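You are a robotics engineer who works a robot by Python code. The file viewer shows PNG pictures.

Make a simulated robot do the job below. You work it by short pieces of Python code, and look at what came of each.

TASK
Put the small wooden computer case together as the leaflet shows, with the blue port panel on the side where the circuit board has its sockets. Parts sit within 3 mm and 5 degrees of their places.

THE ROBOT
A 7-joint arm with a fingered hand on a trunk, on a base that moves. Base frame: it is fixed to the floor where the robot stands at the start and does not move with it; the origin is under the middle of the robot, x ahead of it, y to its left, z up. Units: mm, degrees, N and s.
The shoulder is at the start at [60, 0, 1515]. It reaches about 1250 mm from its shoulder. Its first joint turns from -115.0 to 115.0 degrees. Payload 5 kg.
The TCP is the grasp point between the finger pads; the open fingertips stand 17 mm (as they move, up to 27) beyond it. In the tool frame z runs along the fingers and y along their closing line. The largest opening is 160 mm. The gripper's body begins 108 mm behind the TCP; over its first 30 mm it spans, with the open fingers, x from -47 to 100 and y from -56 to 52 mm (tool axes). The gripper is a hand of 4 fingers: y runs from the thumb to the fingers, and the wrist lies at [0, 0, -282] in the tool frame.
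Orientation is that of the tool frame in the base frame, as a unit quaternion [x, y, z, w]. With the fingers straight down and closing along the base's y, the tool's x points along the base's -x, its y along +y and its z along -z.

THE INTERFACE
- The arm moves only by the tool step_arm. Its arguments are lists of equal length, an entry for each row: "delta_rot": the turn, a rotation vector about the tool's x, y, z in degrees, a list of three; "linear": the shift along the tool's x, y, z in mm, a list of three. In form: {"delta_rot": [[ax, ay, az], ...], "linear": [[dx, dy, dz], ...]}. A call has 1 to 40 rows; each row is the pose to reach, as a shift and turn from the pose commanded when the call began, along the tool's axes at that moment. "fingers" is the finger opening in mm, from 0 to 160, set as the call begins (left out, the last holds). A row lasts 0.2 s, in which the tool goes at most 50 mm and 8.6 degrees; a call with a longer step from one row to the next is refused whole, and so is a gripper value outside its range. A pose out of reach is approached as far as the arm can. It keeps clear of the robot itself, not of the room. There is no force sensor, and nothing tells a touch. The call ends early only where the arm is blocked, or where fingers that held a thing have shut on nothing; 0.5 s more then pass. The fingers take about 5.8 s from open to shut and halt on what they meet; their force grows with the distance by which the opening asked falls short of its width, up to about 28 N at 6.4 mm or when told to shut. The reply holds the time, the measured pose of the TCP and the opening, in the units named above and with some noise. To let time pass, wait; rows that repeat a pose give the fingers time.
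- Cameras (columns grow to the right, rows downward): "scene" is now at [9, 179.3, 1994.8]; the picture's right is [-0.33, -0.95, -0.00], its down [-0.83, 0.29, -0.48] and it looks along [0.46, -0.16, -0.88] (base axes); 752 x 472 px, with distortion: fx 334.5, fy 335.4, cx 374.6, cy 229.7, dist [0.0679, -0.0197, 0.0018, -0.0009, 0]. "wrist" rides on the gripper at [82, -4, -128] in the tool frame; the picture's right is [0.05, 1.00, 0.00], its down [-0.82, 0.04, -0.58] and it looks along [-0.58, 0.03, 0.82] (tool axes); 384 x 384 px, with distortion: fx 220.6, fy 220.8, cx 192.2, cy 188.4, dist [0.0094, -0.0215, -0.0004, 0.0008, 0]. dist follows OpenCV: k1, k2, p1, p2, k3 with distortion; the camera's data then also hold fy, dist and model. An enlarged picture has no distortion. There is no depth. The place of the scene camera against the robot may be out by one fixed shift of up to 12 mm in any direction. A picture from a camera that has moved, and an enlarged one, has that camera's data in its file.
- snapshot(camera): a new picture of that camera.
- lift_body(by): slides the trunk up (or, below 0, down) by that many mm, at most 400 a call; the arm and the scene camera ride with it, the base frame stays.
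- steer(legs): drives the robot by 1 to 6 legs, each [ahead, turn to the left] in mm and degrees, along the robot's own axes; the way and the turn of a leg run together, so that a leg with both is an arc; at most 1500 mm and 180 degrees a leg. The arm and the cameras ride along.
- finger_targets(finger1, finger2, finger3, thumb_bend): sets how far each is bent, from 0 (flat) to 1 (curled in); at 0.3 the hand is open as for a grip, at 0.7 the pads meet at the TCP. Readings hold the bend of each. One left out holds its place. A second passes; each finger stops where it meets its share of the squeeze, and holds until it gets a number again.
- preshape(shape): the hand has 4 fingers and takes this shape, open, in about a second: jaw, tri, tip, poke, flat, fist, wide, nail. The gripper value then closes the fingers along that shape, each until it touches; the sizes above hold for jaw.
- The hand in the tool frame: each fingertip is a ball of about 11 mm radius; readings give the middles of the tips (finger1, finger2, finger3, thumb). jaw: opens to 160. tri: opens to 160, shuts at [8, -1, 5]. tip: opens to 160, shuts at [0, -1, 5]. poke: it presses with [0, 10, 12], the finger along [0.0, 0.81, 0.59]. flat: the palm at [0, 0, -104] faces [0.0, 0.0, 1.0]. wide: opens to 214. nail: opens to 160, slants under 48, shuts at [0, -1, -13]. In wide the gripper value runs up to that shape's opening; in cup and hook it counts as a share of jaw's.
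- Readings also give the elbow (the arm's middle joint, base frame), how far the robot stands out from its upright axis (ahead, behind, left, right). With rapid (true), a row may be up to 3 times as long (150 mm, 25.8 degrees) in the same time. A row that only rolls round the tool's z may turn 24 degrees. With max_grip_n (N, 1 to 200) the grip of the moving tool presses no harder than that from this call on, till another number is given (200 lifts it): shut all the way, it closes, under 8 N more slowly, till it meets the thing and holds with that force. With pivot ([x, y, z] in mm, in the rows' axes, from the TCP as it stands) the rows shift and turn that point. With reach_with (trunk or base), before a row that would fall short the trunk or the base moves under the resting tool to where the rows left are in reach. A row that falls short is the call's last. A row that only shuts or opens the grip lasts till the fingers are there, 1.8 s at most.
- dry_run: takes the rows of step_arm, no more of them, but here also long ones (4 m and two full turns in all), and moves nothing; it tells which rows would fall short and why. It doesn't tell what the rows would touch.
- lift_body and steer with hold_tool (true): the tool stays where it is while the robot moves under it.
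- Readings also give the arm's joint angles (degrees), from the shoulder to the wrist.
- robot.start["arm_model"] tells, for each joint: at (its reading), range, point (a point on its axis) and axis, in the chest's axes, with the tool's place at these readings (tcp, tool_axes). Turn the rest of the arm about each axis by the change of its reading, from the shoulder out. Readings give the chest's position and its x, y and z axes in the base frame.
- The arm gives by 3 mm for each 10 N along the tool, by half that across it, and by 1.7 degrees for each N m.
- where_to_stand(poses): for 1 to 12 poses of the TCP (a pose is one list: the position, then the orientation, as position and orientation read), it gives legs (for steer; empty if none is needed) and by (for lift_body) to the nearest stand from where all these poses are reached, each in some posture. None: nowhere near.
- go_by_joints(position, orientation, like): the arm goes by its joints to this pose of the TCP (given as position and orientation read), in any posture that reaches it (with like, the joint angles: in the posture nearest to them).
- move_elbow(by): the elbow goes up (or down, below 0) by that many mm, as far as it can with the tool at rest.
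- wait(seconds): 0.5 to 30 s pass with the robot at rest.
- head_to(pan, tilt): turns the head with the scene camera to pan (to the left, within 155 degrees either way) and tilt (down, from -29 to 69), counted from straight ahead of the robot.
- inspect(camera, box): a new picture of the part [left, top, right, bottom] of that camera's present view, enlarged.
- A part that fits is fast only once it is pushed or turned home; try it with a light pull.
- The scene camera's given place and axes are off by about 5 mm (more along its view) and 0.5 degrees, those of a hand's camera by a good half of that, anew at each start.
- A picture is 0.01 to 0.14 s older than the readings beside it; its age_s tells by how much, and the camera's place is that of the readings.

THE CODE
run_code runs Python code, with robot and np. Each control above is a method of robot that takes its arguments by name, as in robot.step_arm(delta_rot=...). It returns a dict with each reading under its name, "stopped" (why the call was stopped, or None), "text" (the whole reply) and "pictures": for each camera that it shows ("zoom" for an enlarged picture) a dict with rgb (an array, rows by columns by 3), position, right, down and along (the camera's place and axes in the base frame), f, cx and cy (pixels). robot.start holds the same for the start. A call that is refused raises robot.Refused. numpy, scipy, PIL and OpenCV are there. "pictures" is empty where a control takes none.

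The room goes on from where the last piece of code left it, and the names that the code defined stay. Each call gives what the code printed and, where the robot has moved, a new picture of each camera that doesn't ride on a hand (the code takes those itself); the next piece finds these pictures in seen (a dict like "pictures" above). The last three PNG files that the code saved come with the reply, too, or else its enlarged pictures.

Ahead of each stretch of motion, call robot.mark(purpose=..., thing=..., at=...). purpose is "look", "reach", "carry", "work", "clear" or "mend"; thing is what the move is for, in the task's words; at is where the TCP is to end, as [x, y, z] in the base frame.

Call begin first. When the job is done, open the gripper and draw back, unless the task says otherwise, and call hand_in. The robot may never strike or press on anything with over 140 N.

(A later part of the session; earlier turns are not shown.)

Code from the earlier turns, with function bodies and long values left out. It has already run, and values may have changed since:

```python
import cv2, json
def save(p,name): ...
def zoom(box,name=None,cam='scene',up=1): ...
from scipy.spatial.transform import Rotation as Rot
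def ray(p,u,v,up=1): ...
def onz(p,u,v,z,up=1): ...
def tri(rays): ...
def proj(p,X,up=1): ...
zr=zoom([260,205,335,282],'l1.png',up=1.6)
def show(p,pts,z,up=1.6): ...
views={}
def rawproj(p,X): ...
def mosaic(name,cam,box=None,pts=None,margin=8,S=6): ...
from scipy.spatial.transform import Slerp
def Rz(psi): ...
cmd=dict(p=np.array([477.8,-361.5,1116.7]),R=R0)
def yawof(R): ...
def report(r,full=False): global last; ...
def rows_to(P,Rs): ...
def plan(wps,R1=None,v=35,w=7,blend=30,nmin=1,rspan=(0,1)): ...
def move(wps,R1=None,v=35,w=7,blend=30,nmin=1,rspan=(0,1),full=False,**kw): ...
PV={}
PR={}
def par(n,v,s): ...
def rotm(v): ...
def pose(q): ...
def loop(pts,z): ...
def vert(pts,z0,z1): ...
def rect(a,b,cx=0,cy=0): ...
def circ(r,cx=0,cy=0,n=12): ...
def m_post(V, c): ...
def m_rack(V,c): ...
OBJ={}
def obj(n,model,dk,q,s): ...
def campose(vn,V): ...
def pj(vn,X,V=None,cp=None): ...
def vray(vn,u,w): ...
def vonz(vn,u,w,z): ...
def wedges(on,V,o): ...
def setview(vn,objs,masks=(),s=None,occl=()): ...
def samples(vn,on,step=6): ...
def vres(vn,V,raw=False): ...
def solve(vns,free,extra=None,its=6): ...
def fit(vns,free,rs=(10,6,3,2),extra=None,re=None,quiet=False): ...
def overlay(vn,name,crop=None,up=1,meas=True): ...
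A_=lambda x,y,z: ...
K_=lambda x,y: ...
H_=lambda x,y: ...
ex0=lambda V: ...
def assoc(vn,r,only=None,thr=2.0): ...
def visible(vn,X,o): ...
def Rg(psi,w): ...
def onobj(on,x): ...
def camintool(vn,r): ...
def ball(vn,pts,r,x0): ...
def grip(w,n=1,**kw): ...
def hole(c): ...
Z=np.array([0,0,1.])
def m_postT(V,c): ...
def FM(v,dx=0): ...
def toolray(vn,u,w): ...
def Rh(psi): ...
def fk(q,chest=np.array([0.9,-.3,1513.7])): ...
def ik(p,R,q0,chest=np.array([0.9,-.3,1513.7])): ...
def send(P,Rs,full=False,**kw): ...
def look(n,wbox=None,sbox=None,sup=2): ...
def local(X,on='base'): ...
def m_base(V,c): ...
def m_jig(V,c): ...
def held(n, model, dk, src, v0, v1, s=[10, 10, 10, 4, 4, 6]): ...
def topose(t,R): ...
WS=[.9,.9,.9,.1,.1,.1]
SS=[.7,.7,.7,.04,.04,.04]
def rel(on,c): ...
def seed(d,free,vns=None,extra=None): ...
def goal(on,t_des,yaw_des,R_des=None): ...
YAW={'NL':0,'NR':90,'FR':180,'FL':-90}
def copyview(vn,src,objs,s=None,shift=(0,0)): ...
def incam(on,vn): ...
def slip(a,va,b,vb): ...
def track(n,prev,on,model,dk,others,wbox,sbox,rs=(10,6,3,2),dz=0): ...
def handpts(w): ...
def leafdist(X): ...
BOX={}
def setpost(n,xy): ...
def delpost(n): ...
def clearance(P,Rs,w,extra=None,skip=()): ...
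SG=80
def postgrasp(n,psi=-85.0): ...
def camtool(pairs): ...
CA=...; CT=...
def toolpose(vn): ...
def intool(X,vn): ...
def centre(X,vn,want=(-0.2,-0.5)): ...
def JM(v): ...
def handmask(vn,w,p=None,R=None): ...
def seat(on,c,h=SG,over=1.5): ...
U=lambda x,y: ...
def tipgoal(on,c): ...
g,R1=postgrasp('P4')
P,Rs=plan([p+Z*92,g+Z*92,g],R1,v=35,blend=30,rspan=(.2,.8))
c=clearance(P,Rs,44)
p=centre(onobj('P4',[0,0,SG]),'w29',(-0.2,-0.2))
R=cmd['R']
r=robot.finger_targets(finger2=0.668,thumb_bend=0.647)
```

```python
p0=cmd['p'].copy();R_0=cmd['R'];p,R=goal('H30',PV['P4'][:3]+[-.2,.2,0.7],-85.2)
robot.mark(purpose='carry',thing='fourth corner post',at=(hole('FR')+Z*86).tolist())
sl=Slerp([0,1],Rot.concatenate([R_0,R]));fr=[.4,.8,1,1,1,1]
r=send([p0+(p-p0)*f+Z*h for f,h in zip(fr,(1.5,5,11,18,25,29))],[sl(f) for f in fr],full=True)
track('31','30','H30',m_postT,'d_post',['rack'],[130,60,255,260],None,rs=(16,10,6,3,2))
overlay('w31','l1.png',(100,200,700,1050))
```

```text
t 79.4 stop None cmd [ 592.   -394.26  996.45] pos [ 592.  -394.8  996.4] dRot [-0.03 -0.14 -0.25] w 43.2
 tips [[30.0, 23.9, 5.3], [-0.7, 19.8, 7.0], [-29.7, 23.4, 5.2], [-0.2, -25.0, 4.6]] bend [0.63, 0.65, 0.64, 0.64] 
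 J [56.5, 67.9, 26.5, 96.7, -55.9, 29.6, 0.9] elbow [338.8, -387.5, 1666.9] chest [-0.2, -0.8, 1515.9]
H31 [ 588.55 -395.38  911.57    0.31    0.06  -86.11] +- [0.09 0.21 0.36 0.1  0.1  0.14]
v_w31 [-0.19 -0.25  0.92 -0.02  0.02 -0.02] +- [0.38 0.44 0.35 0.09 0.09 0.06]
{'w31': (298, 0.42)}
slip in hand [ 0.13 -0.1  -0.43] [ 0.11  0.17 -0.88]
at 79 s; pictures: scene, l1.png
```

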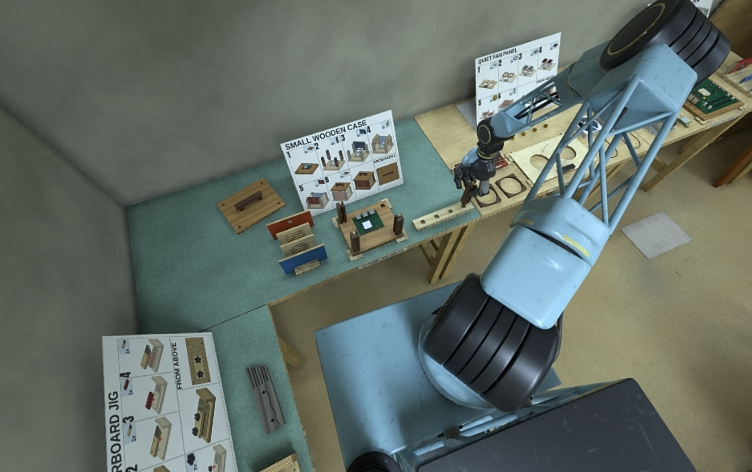

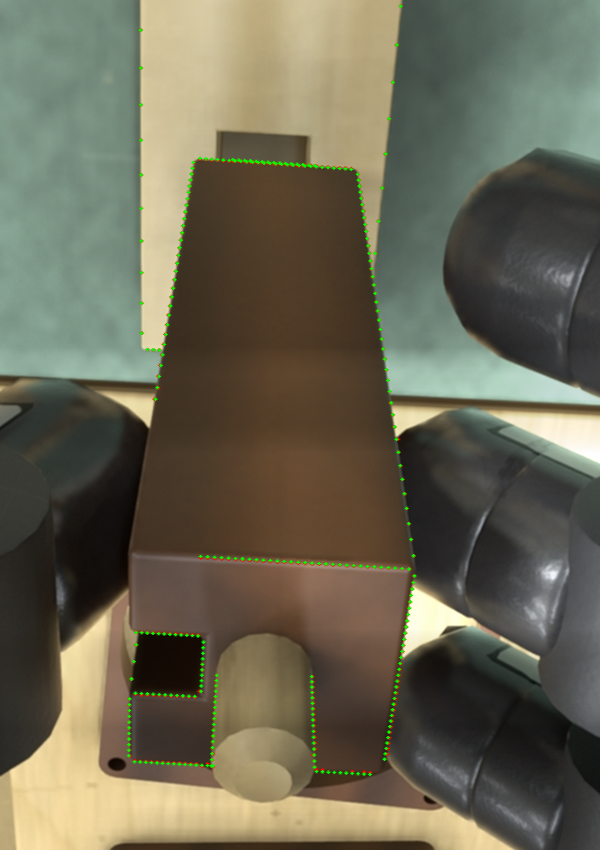

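```python
delpost('P4')
tgt,R=goal('H31',hole('FR'),PV['base'][5]+180);print(tgt,yawof(R))
P,Rs=plan([tgt+Z*30+[0,-70,0],tgt+Z*20],R,v=26,w=6.5,blend=60,rspan=(0,.9))
ex=np.array([[0,0,z,18] for z in range(-20,100,15)])
c=clearance(P,Rs,26,ex);print(len(P),c);d=robot.dry_run(**rows_to(P,Rs))['text'];print(d);assert 'every row is in reach' in d and min(v[0] for v in c.values())>8
r=send(P,Rs,full=True)
look('32',[90,60,270,260],[322,185,443,262])
setview('w32',['base','jig','H32','NR'],JM(views['w32']),s=WS)
held('H32',m_postT,'d_post','H31','w31','w32')
setview('s32',['base','jig','H32','FL','NL','NR'],s=SS);handmask('s32',24)
fit(['w32','s32'],['H32','v_w32','v_s32'],(12,8,5,3,2));rel('H32','FR');slip('H31','w31','H32','w32')
overlay('w32','l1.png');overlay('s32','l2.png',(220,0,560,340),3)
```

```text
[693.38 -97.97 967.42] [-173.52    0.11   -0.08]
18 {'table': (23.4, 17)}
every row is in reach
fingertips at the last pose, as now bent (base frame): [[726.0, -119.0, 983.0], [695.0, -117.0, 981.0], [666.0, -124.0, 983.0], [690.0, -73.0, 983.0]]
t 83.5 stop None cmd [693.38 -97.97 987.42] pos [693.5 -98.4 986.6] dRot [ 0.06  0.23 -0.17] w 43.2
 tips [[30.0, 23.9, 5.3], [-0.7, 19.8, 7.0], [-29.7, 23.4, 5.2], [-0.2, -25.0, 4.6]] bend [0.63, 0.65, 0.64, 0.64] 
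 J [14.2, 64.0, 6.9, 99.5, -21.0, 18.1, 92.6] elbow [515.4, -111.3, 1696.2] chest [0.1, -1.2, 1515.2]
H32 [ 690.38  -95.7   900.03   -0.05    0.56 -174.37] +- [0.06 0.07 0.13 0.05 0.05 0.12]
v_w32 [ 0.25  1.13 -1.07  0.01  0.21 -0.05] +- [0.11 0.17 0.11 0.04 0.03 0.02]
v_s32 [ 0.29  0.13 -0.25 -0.    0.01  0.03] +- [0.4  0.43 0.37 0.02 0.02 0.02]
{'w32': (650, 0.46), 's32': (789, 0.15)}
H32 tenon tip [-1.6  -0.93  2.48] shoulder [-1.46 -0.93 17.48] top [ -0.37  -0.94 127.48] tilt [-0.05  0.56] yaw 0.7027926650984853
slip in hand [ 0.23 -0.06  0.27] [-0.06  0.12  0.52]
at 84 s; pictures: scene, l1.png, l2.png
```

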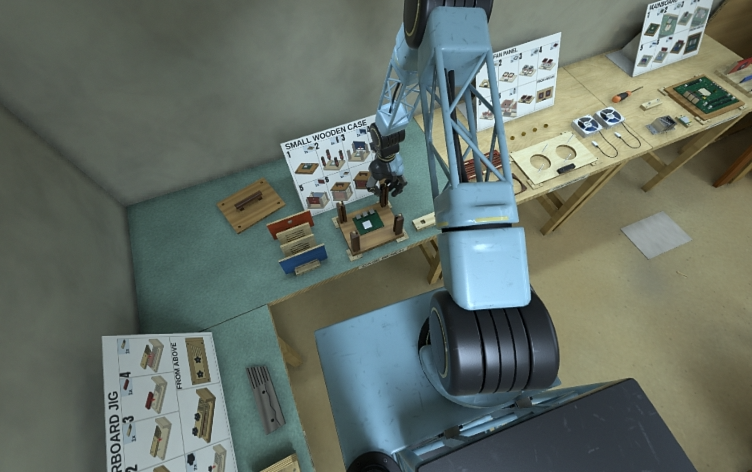

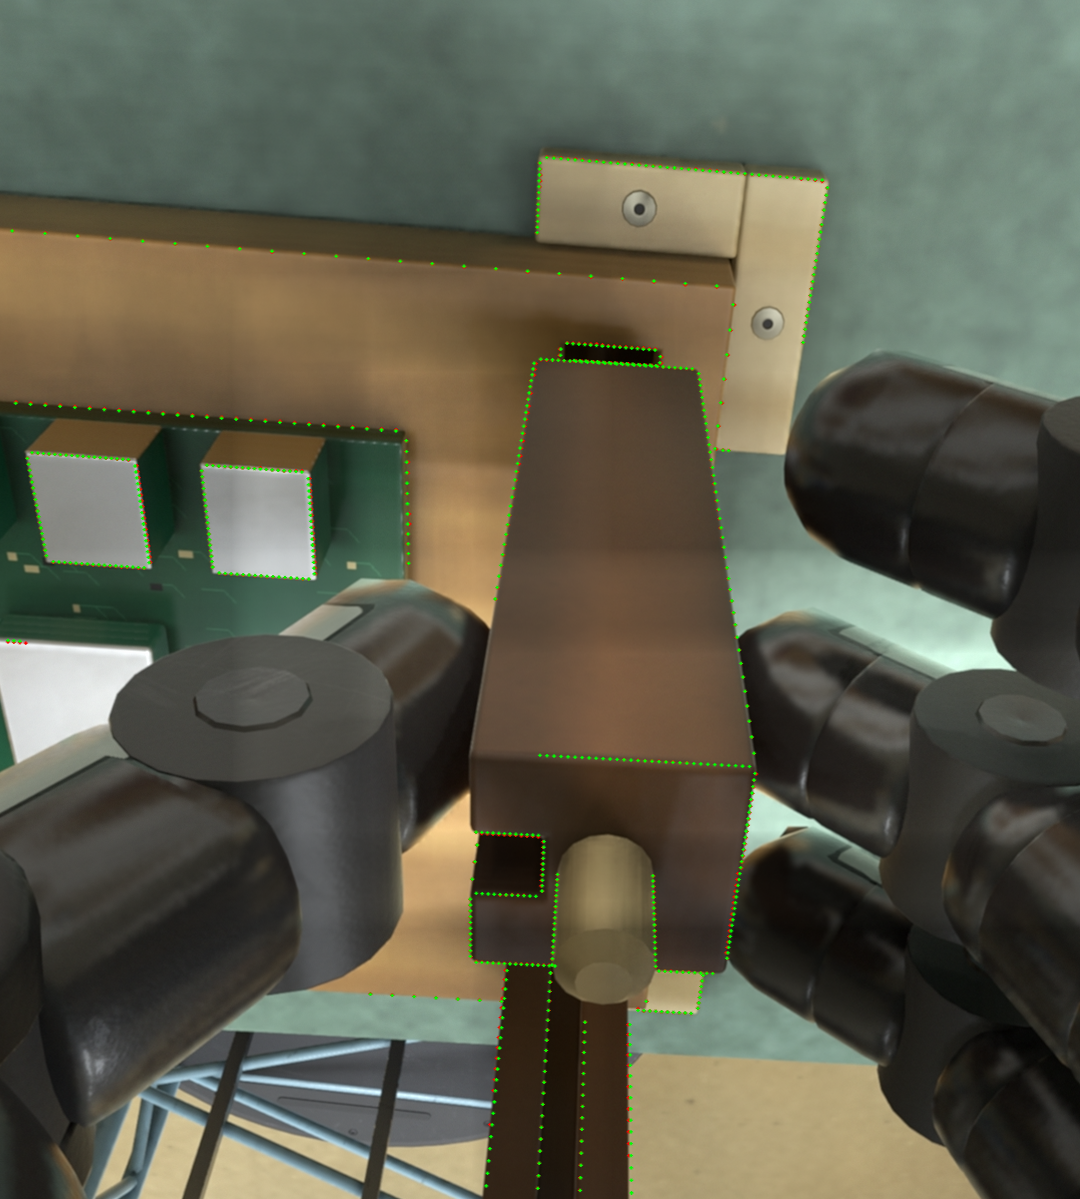

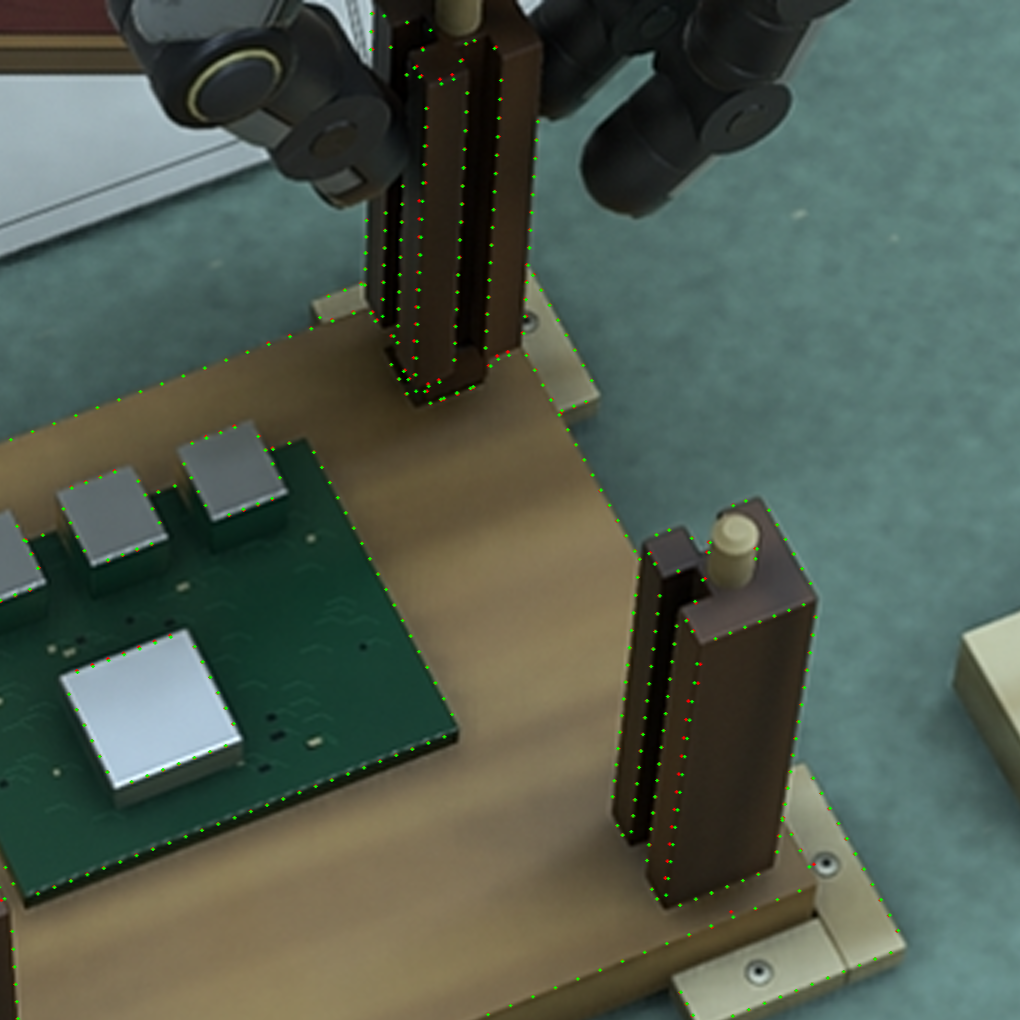

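```python
p,R=goal('H32',hole('FR'),PV['base'][5]+180)
robot.mark(purpose='work',thing='fourth corner post',at=p.tolist())
r=send([p+Z*h for h in (17.8,17.5,16.5,14.5,12,9.5)],[R]*6,full=True)
track('33','32','H32',m_postT,'d_post',['base','jig','NR'],[90,60,270,260],[322,185,443,262]);rel('H33','FR')
overlay('w33','l1.png',(400,100,900,1050),1);overlay('s33','l2.png',(280,0,480,200),3)
```

```text
t 85.2 stop None cmd [693.87 -97.03 979.47] pos [692.6 -98.  979.6] dRot [-0.31  0.32  0.18] w 43.2
 tips [[30.0, 23.9, 5.3], [-0.7, 19.8, 7.0], [-29.7, 23.4, 5.2], [-0.2, -25.0, 4.6]] bend [0.63, 0.65, 0.64, 0.64] 
 J [13.7, 64.7, 6.4, 99.2, -20.7, 17.1, 93.0] elbow [517.8, -105.3, 1688.9] chest [0.1, -0.9, 1515.2]
H33 [ 691.79  -94.89  892.59    0.49    0.24 -175.04] +- [0.07 0.07 0.15 0.06 0.06 0.14]
v_w33 [-1.17 -1.38 -1.53  0.03  0.21 -0.02] +- [0.11 0.17 0.11 0.04 0.03 0.02]
v_s33 [ 0.2  -0.09 -0.23 -0.01  0.    0.02] +- [0.45 0.49 0.44 0.02 0.02 0.02]
{'w33': (610, 0.52), 's33': (607, 0.16)}
slip in hand [-0.31  0.88 -0.17] [ 0.62  0.12 -0.15]
H33 tenon tip [-0.04 -0.11 -4.96] shoulder [ 0.01 -0.24 10.04] top [  0.4   -1.23 120.03] tilt [0.49 0.24] yaw 0.03605662296689616
at 85 s; pictures: scene, l1.png, l2.png
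```

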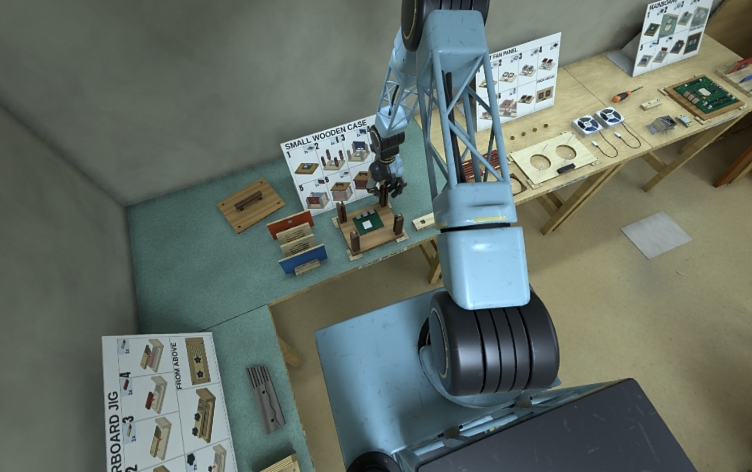

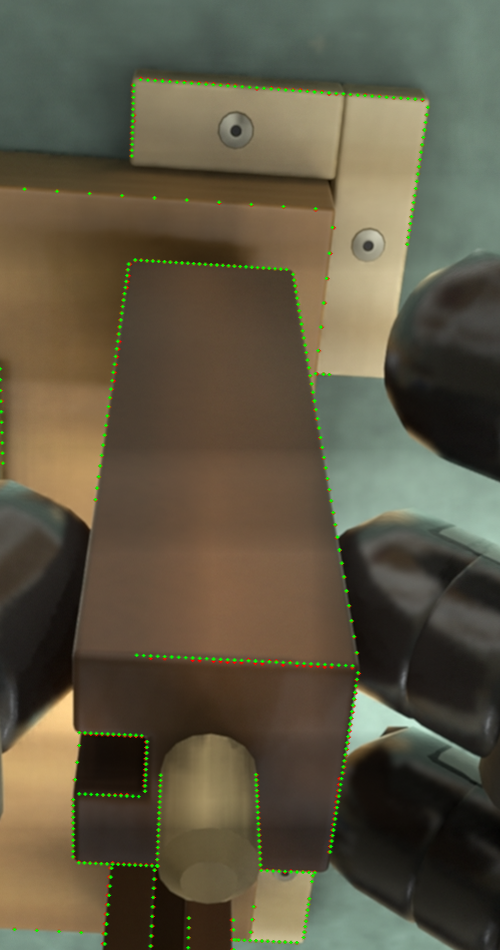

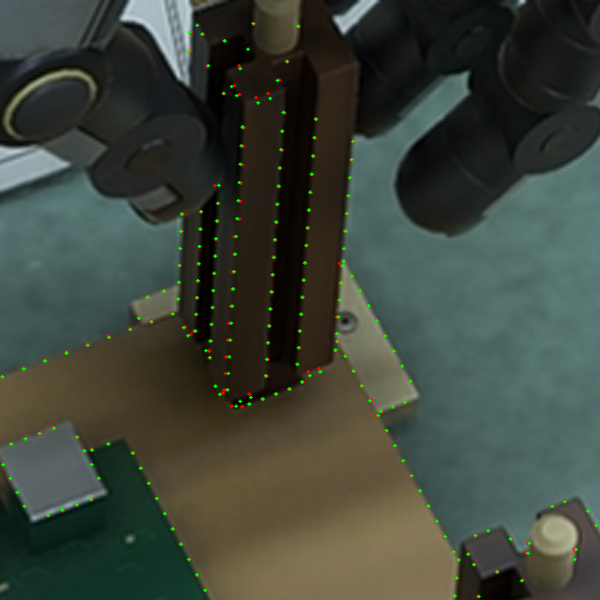

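```python
r=seat('H33','FR')
setpost('FR',hole('FR'))
robot.mark(purpose='clear',thing='fourth corner post',at=(cmd['p']+Z*90).tolist())
r=grip(44)
def intoolplane(vn,u,w,x,ref):
    o,d=vray(vn,u,w);t,R=toolpose(ref);o=(o-t)@R;d=d@R;return o+d*(x-o[0])/d[0]
for n,a,b in [('f dip',(1079,303),(738/2,152/2)),('th dip',(210,579),(513/2,308/2))]:
    X,e=tri([vray('w8',*a),vray('s8',*b)]);print(n,intool(X,'w8'),np.round(e,2))
for n,b,x in [('f dip',(738,152),42),('f dip rim',(774,152),41),('f pip',(838,237),43),('f pip rim',(878,237),42),('f mcp',(855,440),42),('t dip',(513,308),14),('t dip rim',(470,308),13),('t pip',(470,425),15),('t pip rim',(423,425),14),('nail',(640,110),31),('back',(710,125),33)]:
    print(n,intoolplane('s8',b[0]/2,b[1]/2,x,'w8'))
def m_panel(key):
    def m(V,c):
        t,L,H=V[key];o=rect(t,L);return np.concatenate([loop(o,H),loop(o,0),vert(o,0,H)]),[(-t,t,-L,L,0,H)]
    return m
m_long,m_short=m_panel('d_long'),m_panel('d_short')
par('d_long',[3,78,109],[.5,1,2]);par('d_short',[3,58,109],[.5,1,2])
look('34',None,[208,170,445,285],1)
setview('s34',['base','jig','FL','NL','NR','blue','v1','v2','red'],[],s=SS);handmask('s34',44)
def zrpt(u,w,z):
    u=(u+.5)/1.6-.5;w=(w+.5)/1.6-.5;v=views['s0'];return vonz('s0',(u-zr['cx'])/zr['f']*v['f']+v['cx'],(w-zr['cy'])/zr['f']*v['f']+v['cy'],z)
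for n,q,m,k in [('blue',(635,470),m_long,'d_long'),('v1',(590.5,349),m_short,'d_short'),('v2',(548.5,233),m_short,'d_short'),('red',(506.5,124),m_long,'d_long')]:
    X=zrpt(*q,976);obj(n,m,k,[X[0],X[1],867,0,0,4.9],[10,10,10,.05,1,1])
ex1=lambda V:np.array([(V[k][2]-V['blue'][2])/.1 for k in('v1','v2','red')]+[(V['d_long'][2]-V['d_short'][2])/.05,(V['d_long'][1]-V['d_short'][1]-20)/.05])
fit(['s34'],['v_s34','blue','v1','v2','red','d_long','d_short'],(6,4,3,2,2),ex1)
overlay('s34','l1.png',(300,200,760,680),2.2)
```

```text
t 86.4 stop None cmd [693.49 -96.11 967.93] pos [692.1 -95.7 969.4] dRot [-0.3   0.2   0.18] w 43.2
t 88.0 stop None cmd [693.49 -96.11 967.93] pos [693.6 -96.4 967.4] dRot [-0.3   0.2   0.18] w 44.9
 tips [[30.1, 33.4, 5.9], [0.5, 33.0, 5.7], [-29.6, 33.1, 5.7], [-0.3, -34.4, 3.8]] bend [0.59, 0.59, 0.59, 0.59] 
 J [13.2, 65.8, 6.0, 98.7, -20.6, 16.4, 93.1] elbow [519.9, -103.8, 1681.5] chest [0.2, -0.9, 1515.2]
f dip [ 42.52  40.38 -12.88] [0.1 0.1]
th dip [ 14.65 -34.27 -18.86] [0.03 0.03]
f dip [ 42.    40.39 -12.5 ]
f dip rim [ 41.    50.12 -16.04]
f pip [ 43.    55.21 -51.76]
f pip rim [ 42.    65.88 -55.75]
f mcp [  42.     33.69 -114.9 ]
t dip [ 14.   -34.16 -18.42]
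t dip rim [ 13.   -45.46 -12.74]
t pip [ 15.   -59.4  -51.06]
t pip rim [ 14.   -71.57 -45.03]
nail [31.   21.98 20.16]
back [33.   38.39  5.56]
v_s34 [ 0.13 -0.21  0.01  0.    0.01  0.01] +- [0.41 0.44 0.37 0.02 0.02 0.02]
blue [546.25 249.27 867.73   0.    -0.3    4.92] +- [1.7  0.26 3.56 0.05 0.34 0.14]
v1 [594.95 253.44 867.73   0.     0.24   4.96] +- [2.61 0.31 3.56 0.05 0.81 0.22]
v2 [644.84 257.72 867.73   0.     0.19   4.98] +- [2.81 0.32 3.56 0.05 0.86 0.23]
red [692.   261.84 867.73  -0.01   1.58   5.02] +- [2.14 0.3  3.56 0.05 0.42 0.13]
d_long [  2.97  78.26 110.07] +- [0.09 0.25 1.1 ]
d_short [  2.97  58.26 110.07] +- [0.09 0.24 1.1 ]
{'s34': (1126, 0.12)}
at 88 s; pictures: scene, l2.png, l1.png
```

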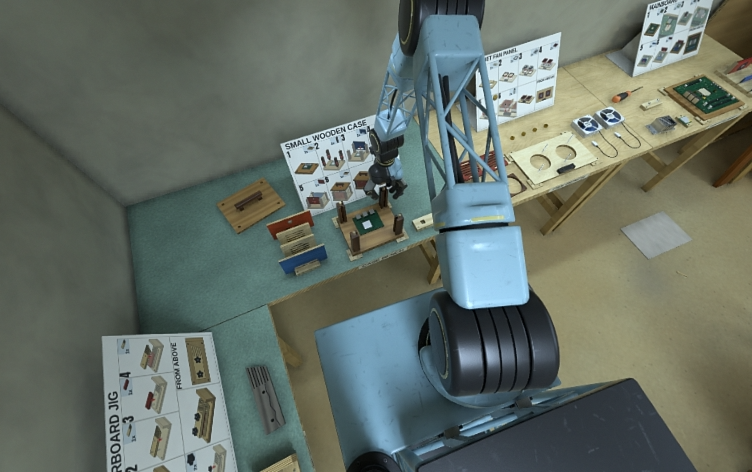

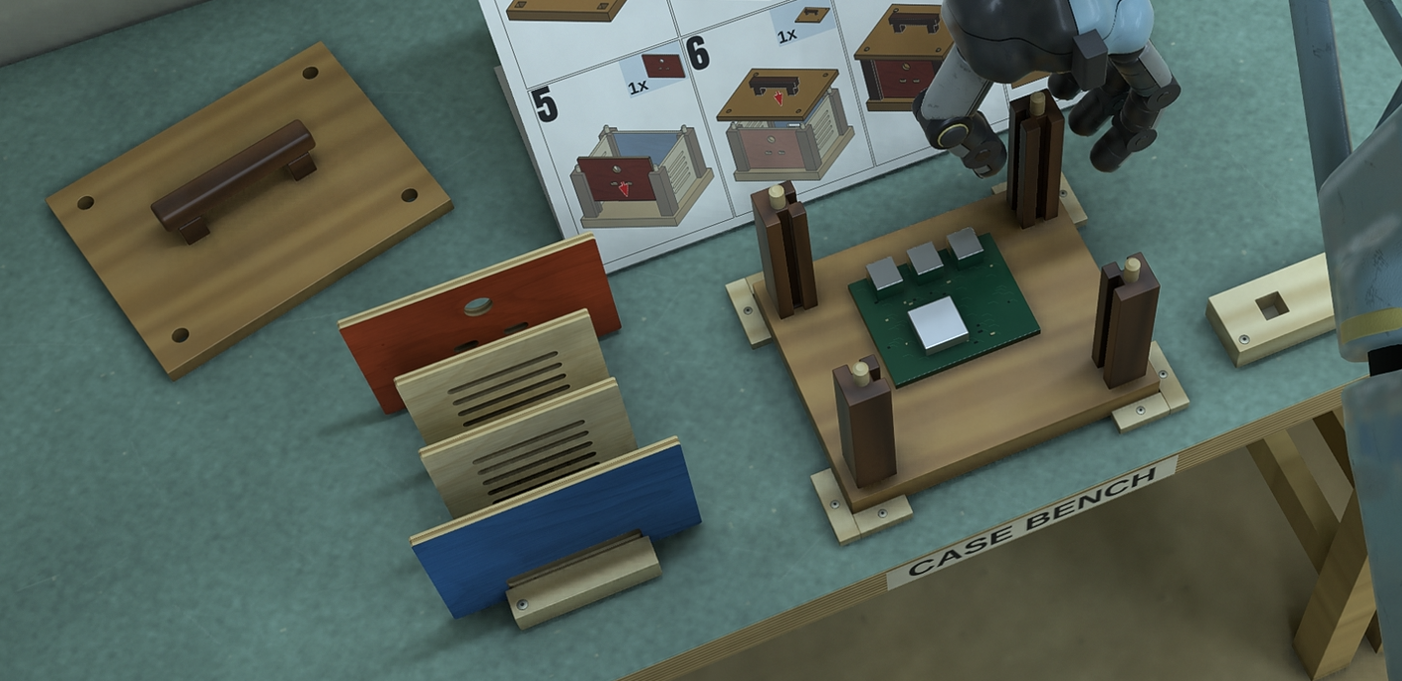

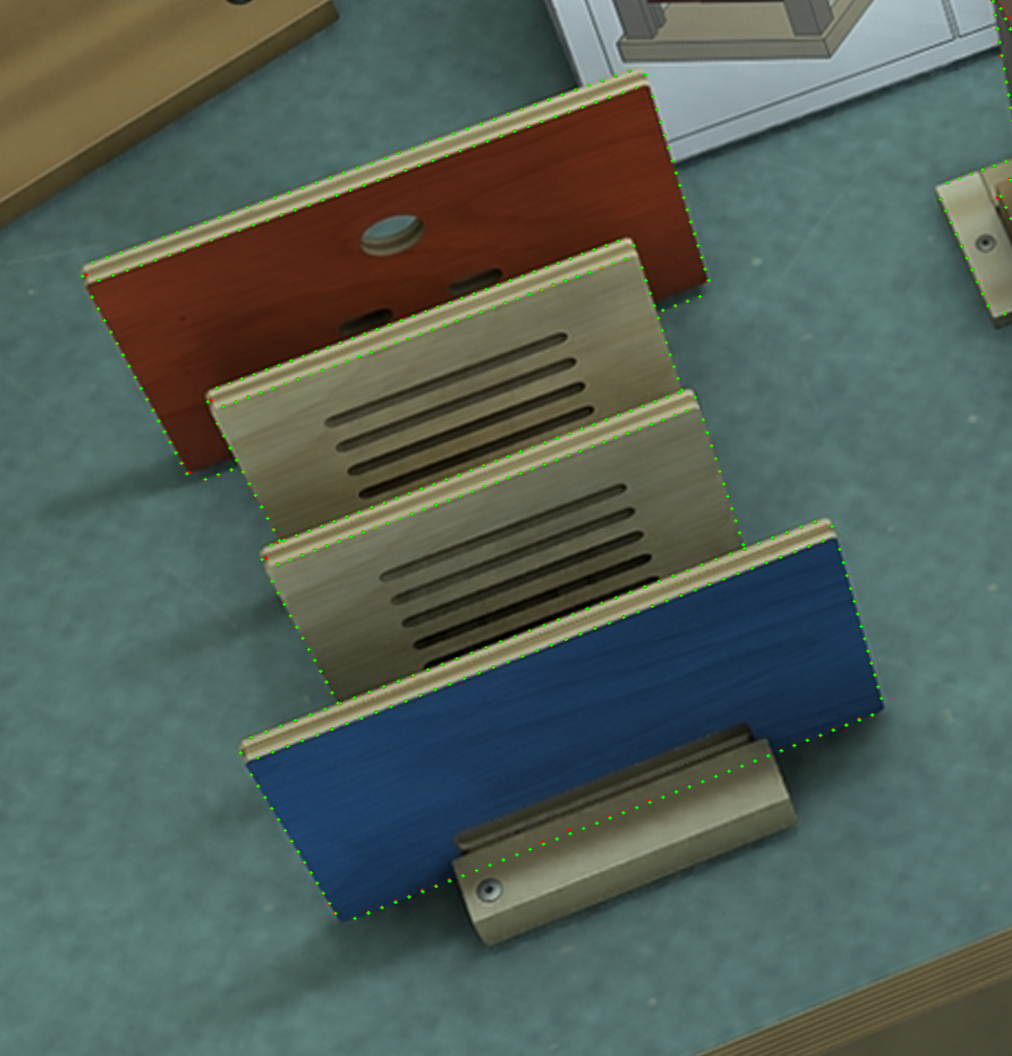

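```python
def handpts(w):
    S=[];h=w/2
    def chain(x,pts,r):
        for a,b in zip(pts,pts[1:]):
            for t in np.linspace(0,1,6): S.append([x,a[0]*(1-t)+b[0]*t,a[1]*(1-t)+b[1]*t,r])
    for x in(-30,0,30): chain(x,[(h+11,6),(32+.73*h,-9.3-.28*h),(53+.25*h,-46-.45*h),(34,-115)],11.3)
    chain(0,[(-h-12.5,4),(-26.5-.73*h,-16.5-.2*h),(-57-.25*h,-46-.45*h),(-35,-110)],13)
    for x in(-25,25):
        for y in(-28,28): S.append([x,y,-135,30])
    S+=[[88,-4,-135,18],[-55,0,-145,16],[0,0,-200,36],[0,0,-282,55]]
    return np.array(S)
def setpanel(n): BOX[n]=(onobj(n,[0,0,110])-Z*55,np.array([3,PV[OBJ[n][1]][1],55]),PV[n][5])
for n in('blue','v1','v2','red'): setpanel(n)
DG=12
def panelgrasp(n,D=DG): R=Rg(PV[n][5]-90,6);return onobj(n,[0,0,PV['d_long'][2]-D])-R.apply([0,0,5]),R
p=cmd['p'].copy();g,R1=panelgrasp('blue');print(g)
P,Rs=plan([p+Z*95,np.r_[g[:2],p[2]+95],g+Z*42],R1,v=35,blend=35,rspan=(.14,.92))
c=clearance(P,Rs,44);print(len(P),c);d=robot.dry_run(**rows_to(P,Rs))['text'];print(d);assert 'every row is in reach' in d and min(v[0] for v in c.values())>5
print(np.array(P)[:5]-p)
```

```text
[545.39 249.24 970.79]
19 {'FLd': (38.2, 9), 'FR': (6.9, 1), 'FRd': (15.4, 2), 'blue': (29.6, 18), 'v1': (22.9, 18)}
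every row is in reach
fingertips at the last pose, as now bent (base frame): [[577.0, 282.0, 1009.0], [579.0, 252.0, 1009.0], [582.0, 222.0, 1009.0], [512.0, 247.0, 1007.0]]
[[  0.     0.     7.99]
 [  0.     0.    29.31]
 [  0.     0.    58.61]
 [ -3.35   7.81  85.85]
 [-13.97  32.59  95.  ]]
at 88 s; pictures: scene
```

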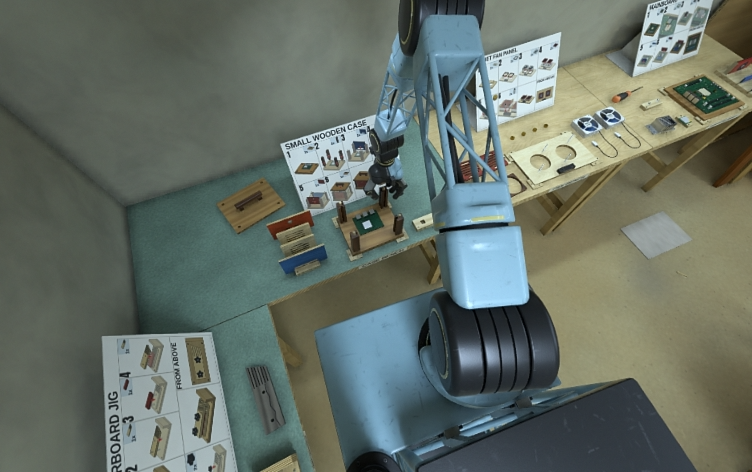

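```python
robot.mark(purpose='reach',thing='blue port panel',at=g.tolist())
r=send(P,Rs,full=True)
look('35',[100,10,384,330],[255,185,443,285],1.4)
obj('FR',m_post,'d_post',np.r_[hole('FR'),0,0,185],[2,2,2,1,1,3])
```

```text
t 92.7 stop None cmd [ 545.39  249.24 1012.79] pos [ 545.9  248.7 1011.5] dRot [-0.25  0.32 -0.15] w 44.6
 tips [[30.1, 33.4, 5.9], [0.5, 33.0, 5.7], [-29.6, 33.1, 5.7], [-0.3, -34.4, 3.8]] bend [0.59, 0.59, 0.59, 0.59] 
 J [-27.0, 57.4, 1.0, 117.2, -46.8, 3.2, 69.3] elbow [457.7, 203.3, 1749.2] chest [-0.5, -0.6, 1515.6]
at 93 s; pictures: scene, l1.png, l2.png
```

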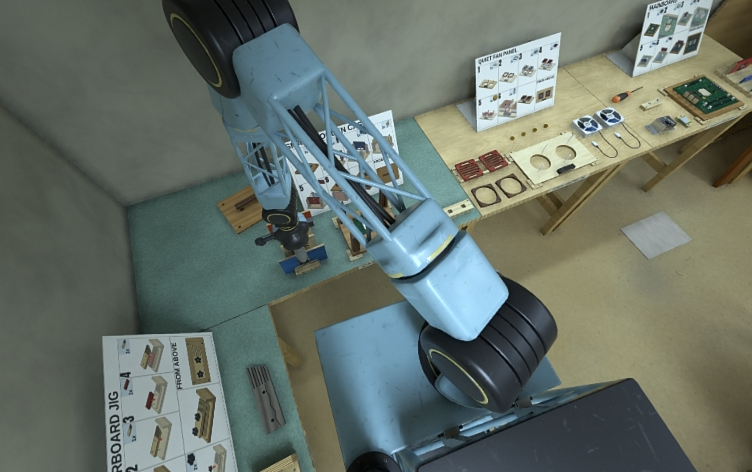

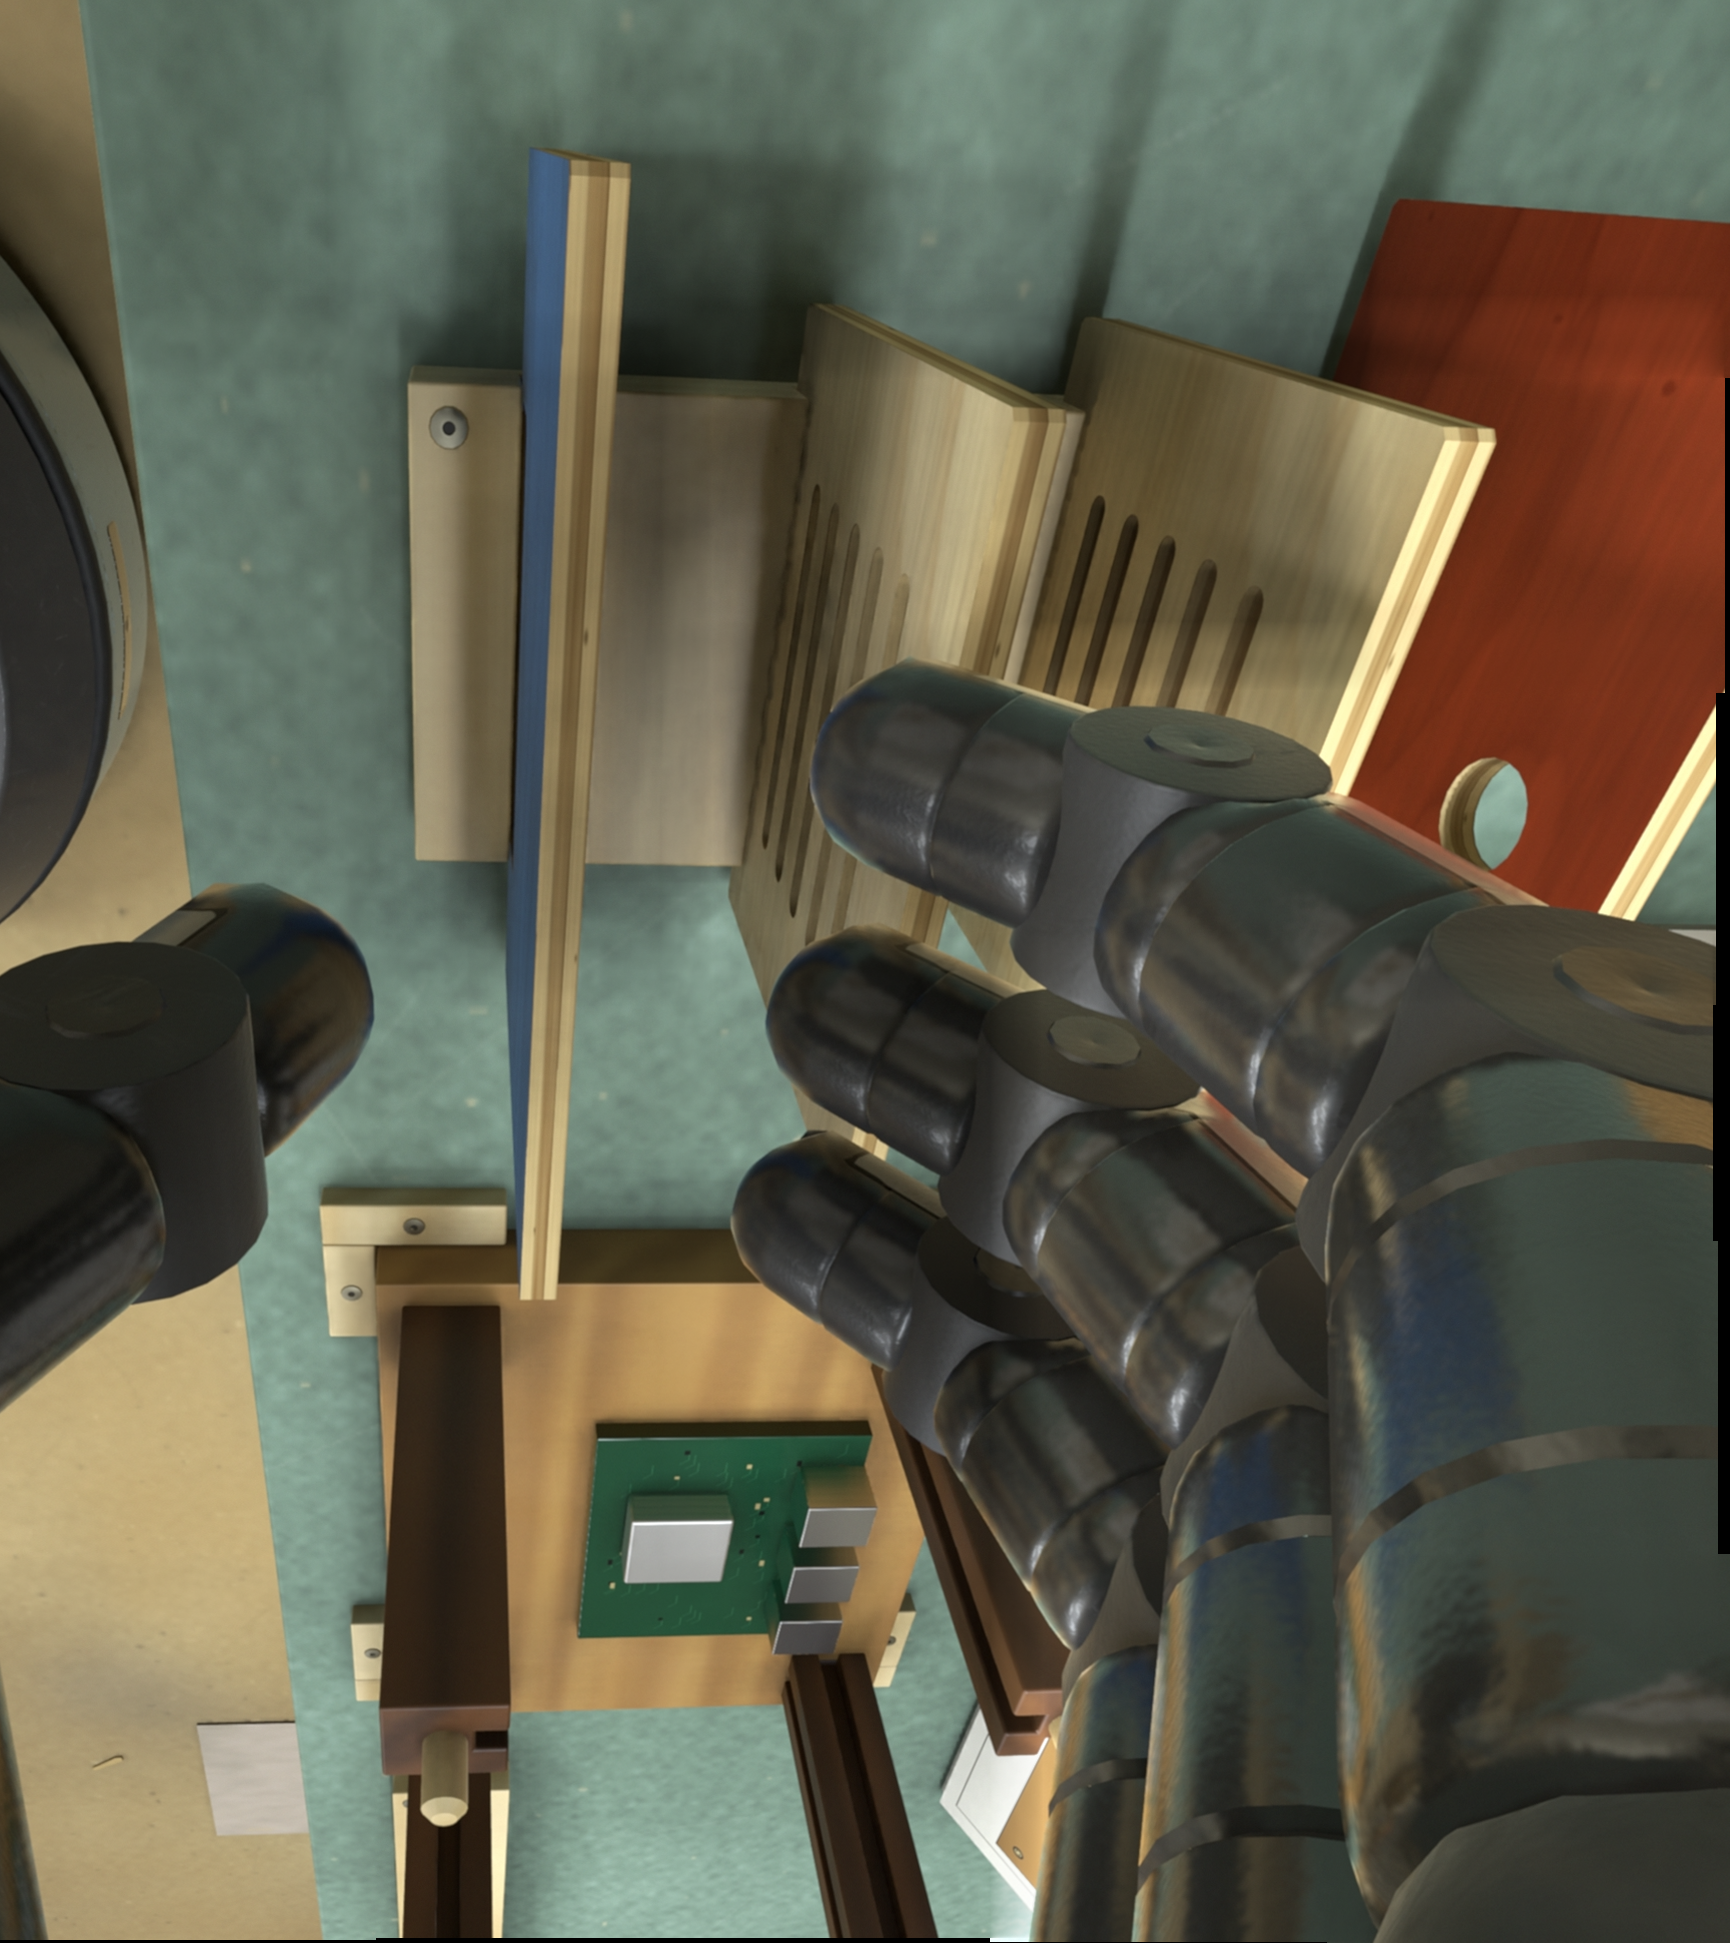

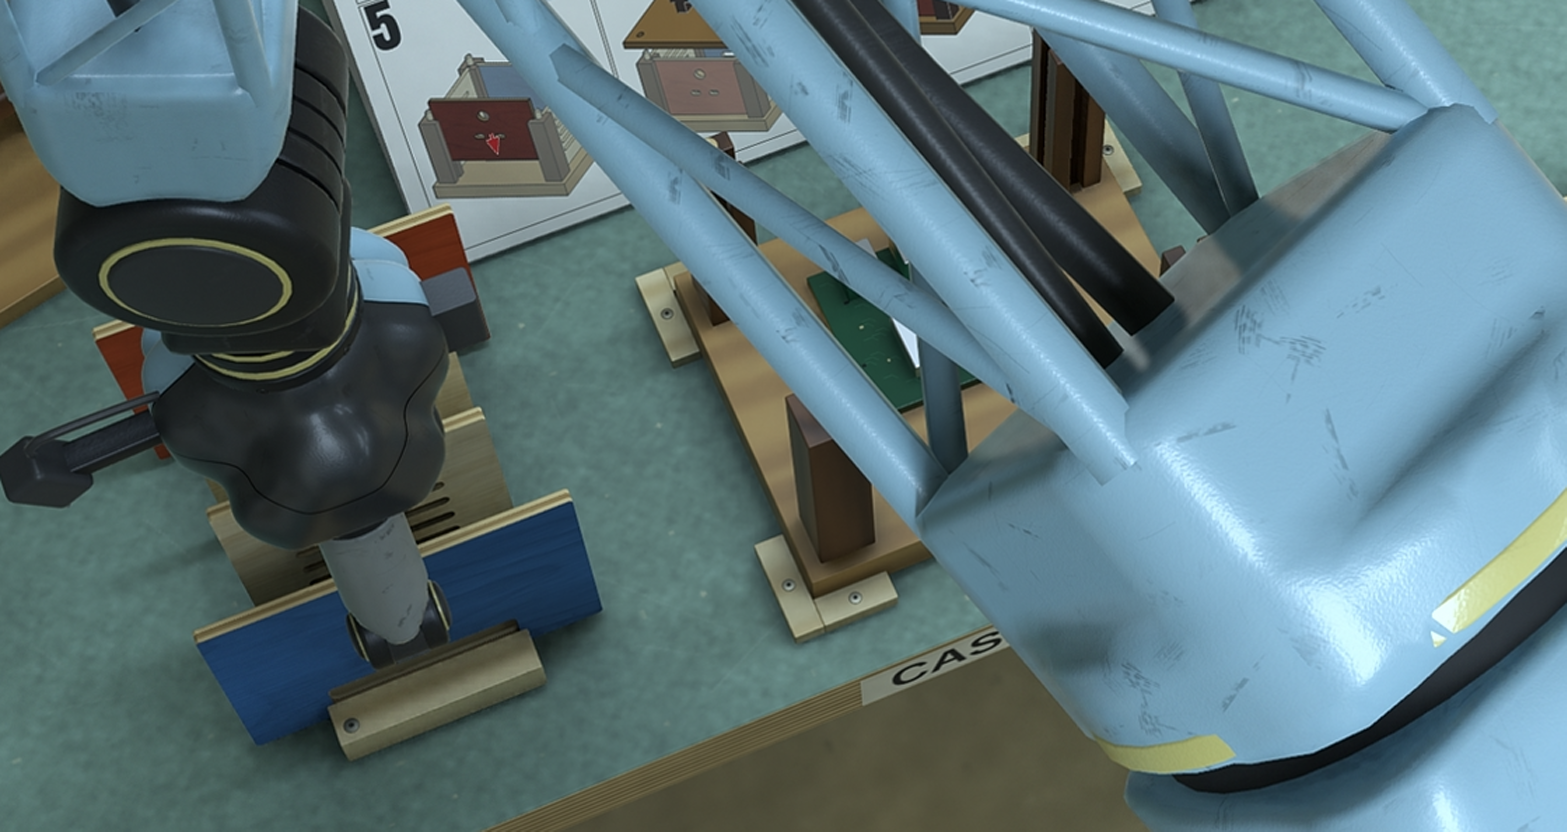

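```python
def wmask(vn,w,pad=1.5):
    v=views[vn];S=handpts(w)[:-8];h,ww=v['mask'].shape
    uu,vv=np.meshgrid(np.arange(0,ww,4),np.arange(0,h,4));D=np.stack([(uu-v['cx'])/v['f'],(vv-v['cy'])/v['f'],np.ones_like(uu)],-1)@CA.T;D/=np.linalg.norm(D,axis=2)[...,None]
    m=(vv-v['cy'])/v['f']>0.77
    for s in S:
        c=s[:3]-CT;m|=((c@c)-(D@c)**2<(s[3]+pad)**2)&(D@c>0)
    v['mask']&=~(cv2.resize(m.astype(np.uint8),None,fx=4,fy=4,interpolation=cv2.INTER_NEAREST)[:h,:ww]>0)
def m_base(V,c):
    a,b,h,hx,hy,s,bx,ba,bb,bh,cx,cy,ca,ch,sx,sa,sb,sp,sh=V['d_base'];o=rect(a,b)
    E=[loop(o,0)]+[loop(rect(s,s,i*hx,j*hy),0) for i in(-1,1) for j in(-1,1)]+[loop(rect(ba,bb,bx),bh),loop(rect(ca,ca,cx,cy),ch)]+[loop(rect(sa,sb,sx,k*sp),sh) for k in(-1,0,1)]+[loop(rect(ba,bb,bx),0)]
    return np.concatenate(E),[(-a,a,-b,b,-h,0),(bx-ba,bx+ba,-bb,bb,0,bh+1.4),(cx-ca,cx+ca,cy-ca,cy+ca,0,ch+1.4)]+[(sx-sa,sx+sa,k*sp-sb,k*sp+sb,0,sh+1.4) for k in(-1,0,1)]
OBJ['base']=(m_base,'d_base');PV['d_base'][6:10]=[16.1,40,50,6]
POSTS=['FL','NL','NR','FR']
for n in POSTS: PV[n][2]=PV['base'][2];PR[n]=(np.r_[hole(n),0,0,PV['base'][5]+YAW[n]],np.array([.5,.5,.1,.05,.05,1.5]))
setview('w35',['base','jig','blue','v1','v2','red']+POSTS,s=WS);wmask('w35',44)
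PV['red'][4]=0;PV['red'][0]+=3
for n in('blue','v1','v2','red'): PR[n][1][4]=.3
PR['d_long'][1][2]=1
seed({'w35':[('blue',(-3,78,109),(570,160)),('blue',(3,78,109),(631,164)),('blue',(-3,-78,109),(520,1302)),('blue',(-3,78,0),(529,147)),('v1',(-3,58,109),(1018,408)),('v2',(-3,58,109),(1448,430)),('v2',(-3,58,0),(1083,316)),('red',(-3,78,0),(1396,198)),('NL',(-13,13,0),(401,1305)),('NL',(13,13,110),(511,1705)),('jig',(-99.7,119.6,0),(320,1205))]},['v_w35','blue','v1','v2','red','d_long','d_short'],['w35','s34'],ex1)
VN2=['w35','s34','w32','w24','w20','w8','w4','s0','s29']
fit(VN2,['v_'+v for v in VN2]+['blue','v1','v2','red','d_long','d_short','d_base']+POSTS+['H32','H24','H20','H','L'],(4,3,2,2),ex1)
overlay('w35','l1.png',(300,100,1730,1943),.8)
```

```text
w35 [-0.07  0.08 -0.07 -0.35 -0.31 -0.59  0.05 -0.12 -0.22  0.37  0.48 -0.17 -0.1   0.7  -0.29  0.44  1.13 -2.25  1.59  0.92 -1.71  0.6 ]
v_w35 [ 2.06  0.54 -0.37 -0.05 -0.03  0.04] +- [0.14 0.1  0.12 0.02 0.02 0.02]
v_s34 [ 0.04 -0.12 -0.25 -0.02  0.    0.03] +- [0.41 0.46 0.36 0.02 0.02 0.02]
v_w32 [-0.07  1.18 -0.63  0.01  0.12 -0.04] +- [0.14 0.2  0.14 0.05 0.04 0.02]
v_w24 [ 0.08 -1.14 -0.23 -0.03  0.    0.  ] +- [0.31 0.24 0.15 0.06 0.07 0.01]
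v_w20 [ 0.72  2.19  0.26 -0.07  0.01 -0.02] +- [0.29 0.15 0.26 0.05 0.07 0.02]
v_w8 [ 0.41  0.81  0.01 -0.05 -0.11  0.06] +- [0.21 0.26 0.21 0.06 0.06 0.04]
v_w4 [-1.17  1.66 -0.16 -0.01 -0.06  0.28] +- [0.1  0.12 0.09 0.02 0.02 0.01]
v_s0 [-0.06  0.05  0.05 -0.    0.01  0.01] +- [0.23 0.24 0.21 0.01 0.01 0.01]
v_s29 [ 0.34 -0.03 -0.46 -0.01  0.01  0.02] +- [0.41 0.46 0.41 0.02 0.02 0.02]
blue [546.51 249.22 866.75  -0.04   0.07   4.95] +- [0.1  0.09 0.43 0.03 0.05 0.03]
v1 [596.4  253.57 866.75  -0.07   0.08   4.93] +- [0.14 0.1  0.44 0.03 0.08 0.07]
v2 [646.22 257.85 866.74  -0.07   0.12   4.98] +- [0.23 0.09 0.44 0.03 0.11 0.1 ]
red [695.95 262.2  866.75  -0.04   0.17   4.99] +- [0.29 0.09 0.44 0.04 0.15 0.11]
d_long [  2.99  78.45 108.68] +- [0.02 0.05 0.41]
d_short [  3.02  58.45 108.67] +- [0.02 0.05 0.41]
d_base [ 84.89 104.87  22.    65.07  85.03   8.53  16.06  39.93  50.05   5.98   1.96  10.16  14.48  15.72  46.06   9.84   8.7   28.02  20.81] +- [0.03 0.03 0.01 0.03 0.03 0.02 0.03 0.02 0.03 0.05 0.04 0.04 0.02 0.08 0.03 0.02 0.02 0.02 0.05]
FL [677.35  74.83 882.67   0.05  -0.04 -84.19] +- [0.09 0.08 0.06 0.04 0.04 0.16]
NL [547.34  63.51 882.77   0.02   0.02   4.76] +- [0.08 0.08 0.06 0.04 0.04 0.16]
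NR [ 562.22 -105.82  882.62    0.03    0.03   95.54] +- [0.09 0.07 0.09 0.04 0.04 0.26]
FR [691.79 -94.95 882.57   0.    -0.   185.32] +- [0.09 0.2  0.09 0.05 0.04 0.24]
H32 [ 690.32  -95.65  900.13   -0.04    0.4  -174.49] +- [0.07 0.08 0.17 0.06 0.06 0.14]
H24 [ 560.75 -103.32  906.6     0.5     1.37   95.3 ] +- [0.07 0.07 0.17 0.07 0.08 0.1 ]
H20 [547.83  64.97 902.69  -0.68  -0.78   4.37] +- [0.08 0.1  0.23 0.07 0.07 0.11]
H [683.    76.14 917.39  -0.08  -0.19 -84.12] +- [0.11 0.05 0.14 0.06 0.07 0.1 ]
L [ 560.93 -114.73  895.09  -90.42   -6.93    4.91] +- [0.04 0.03 0.13 0.14 0.04 0.2 ]
{'w35': (1631, 0.29), 's34': (1162, 0.13), 'w32': (711, 0.38), 'w24': (520, 0.21), 'w20': (500, 0.29), 'w8': (631, 0.38), 'w4': (1253, 0.28), 's0': (864, 0.15), 's29': (747, 0.17)}
at 93 s; pictures: l1.png
```

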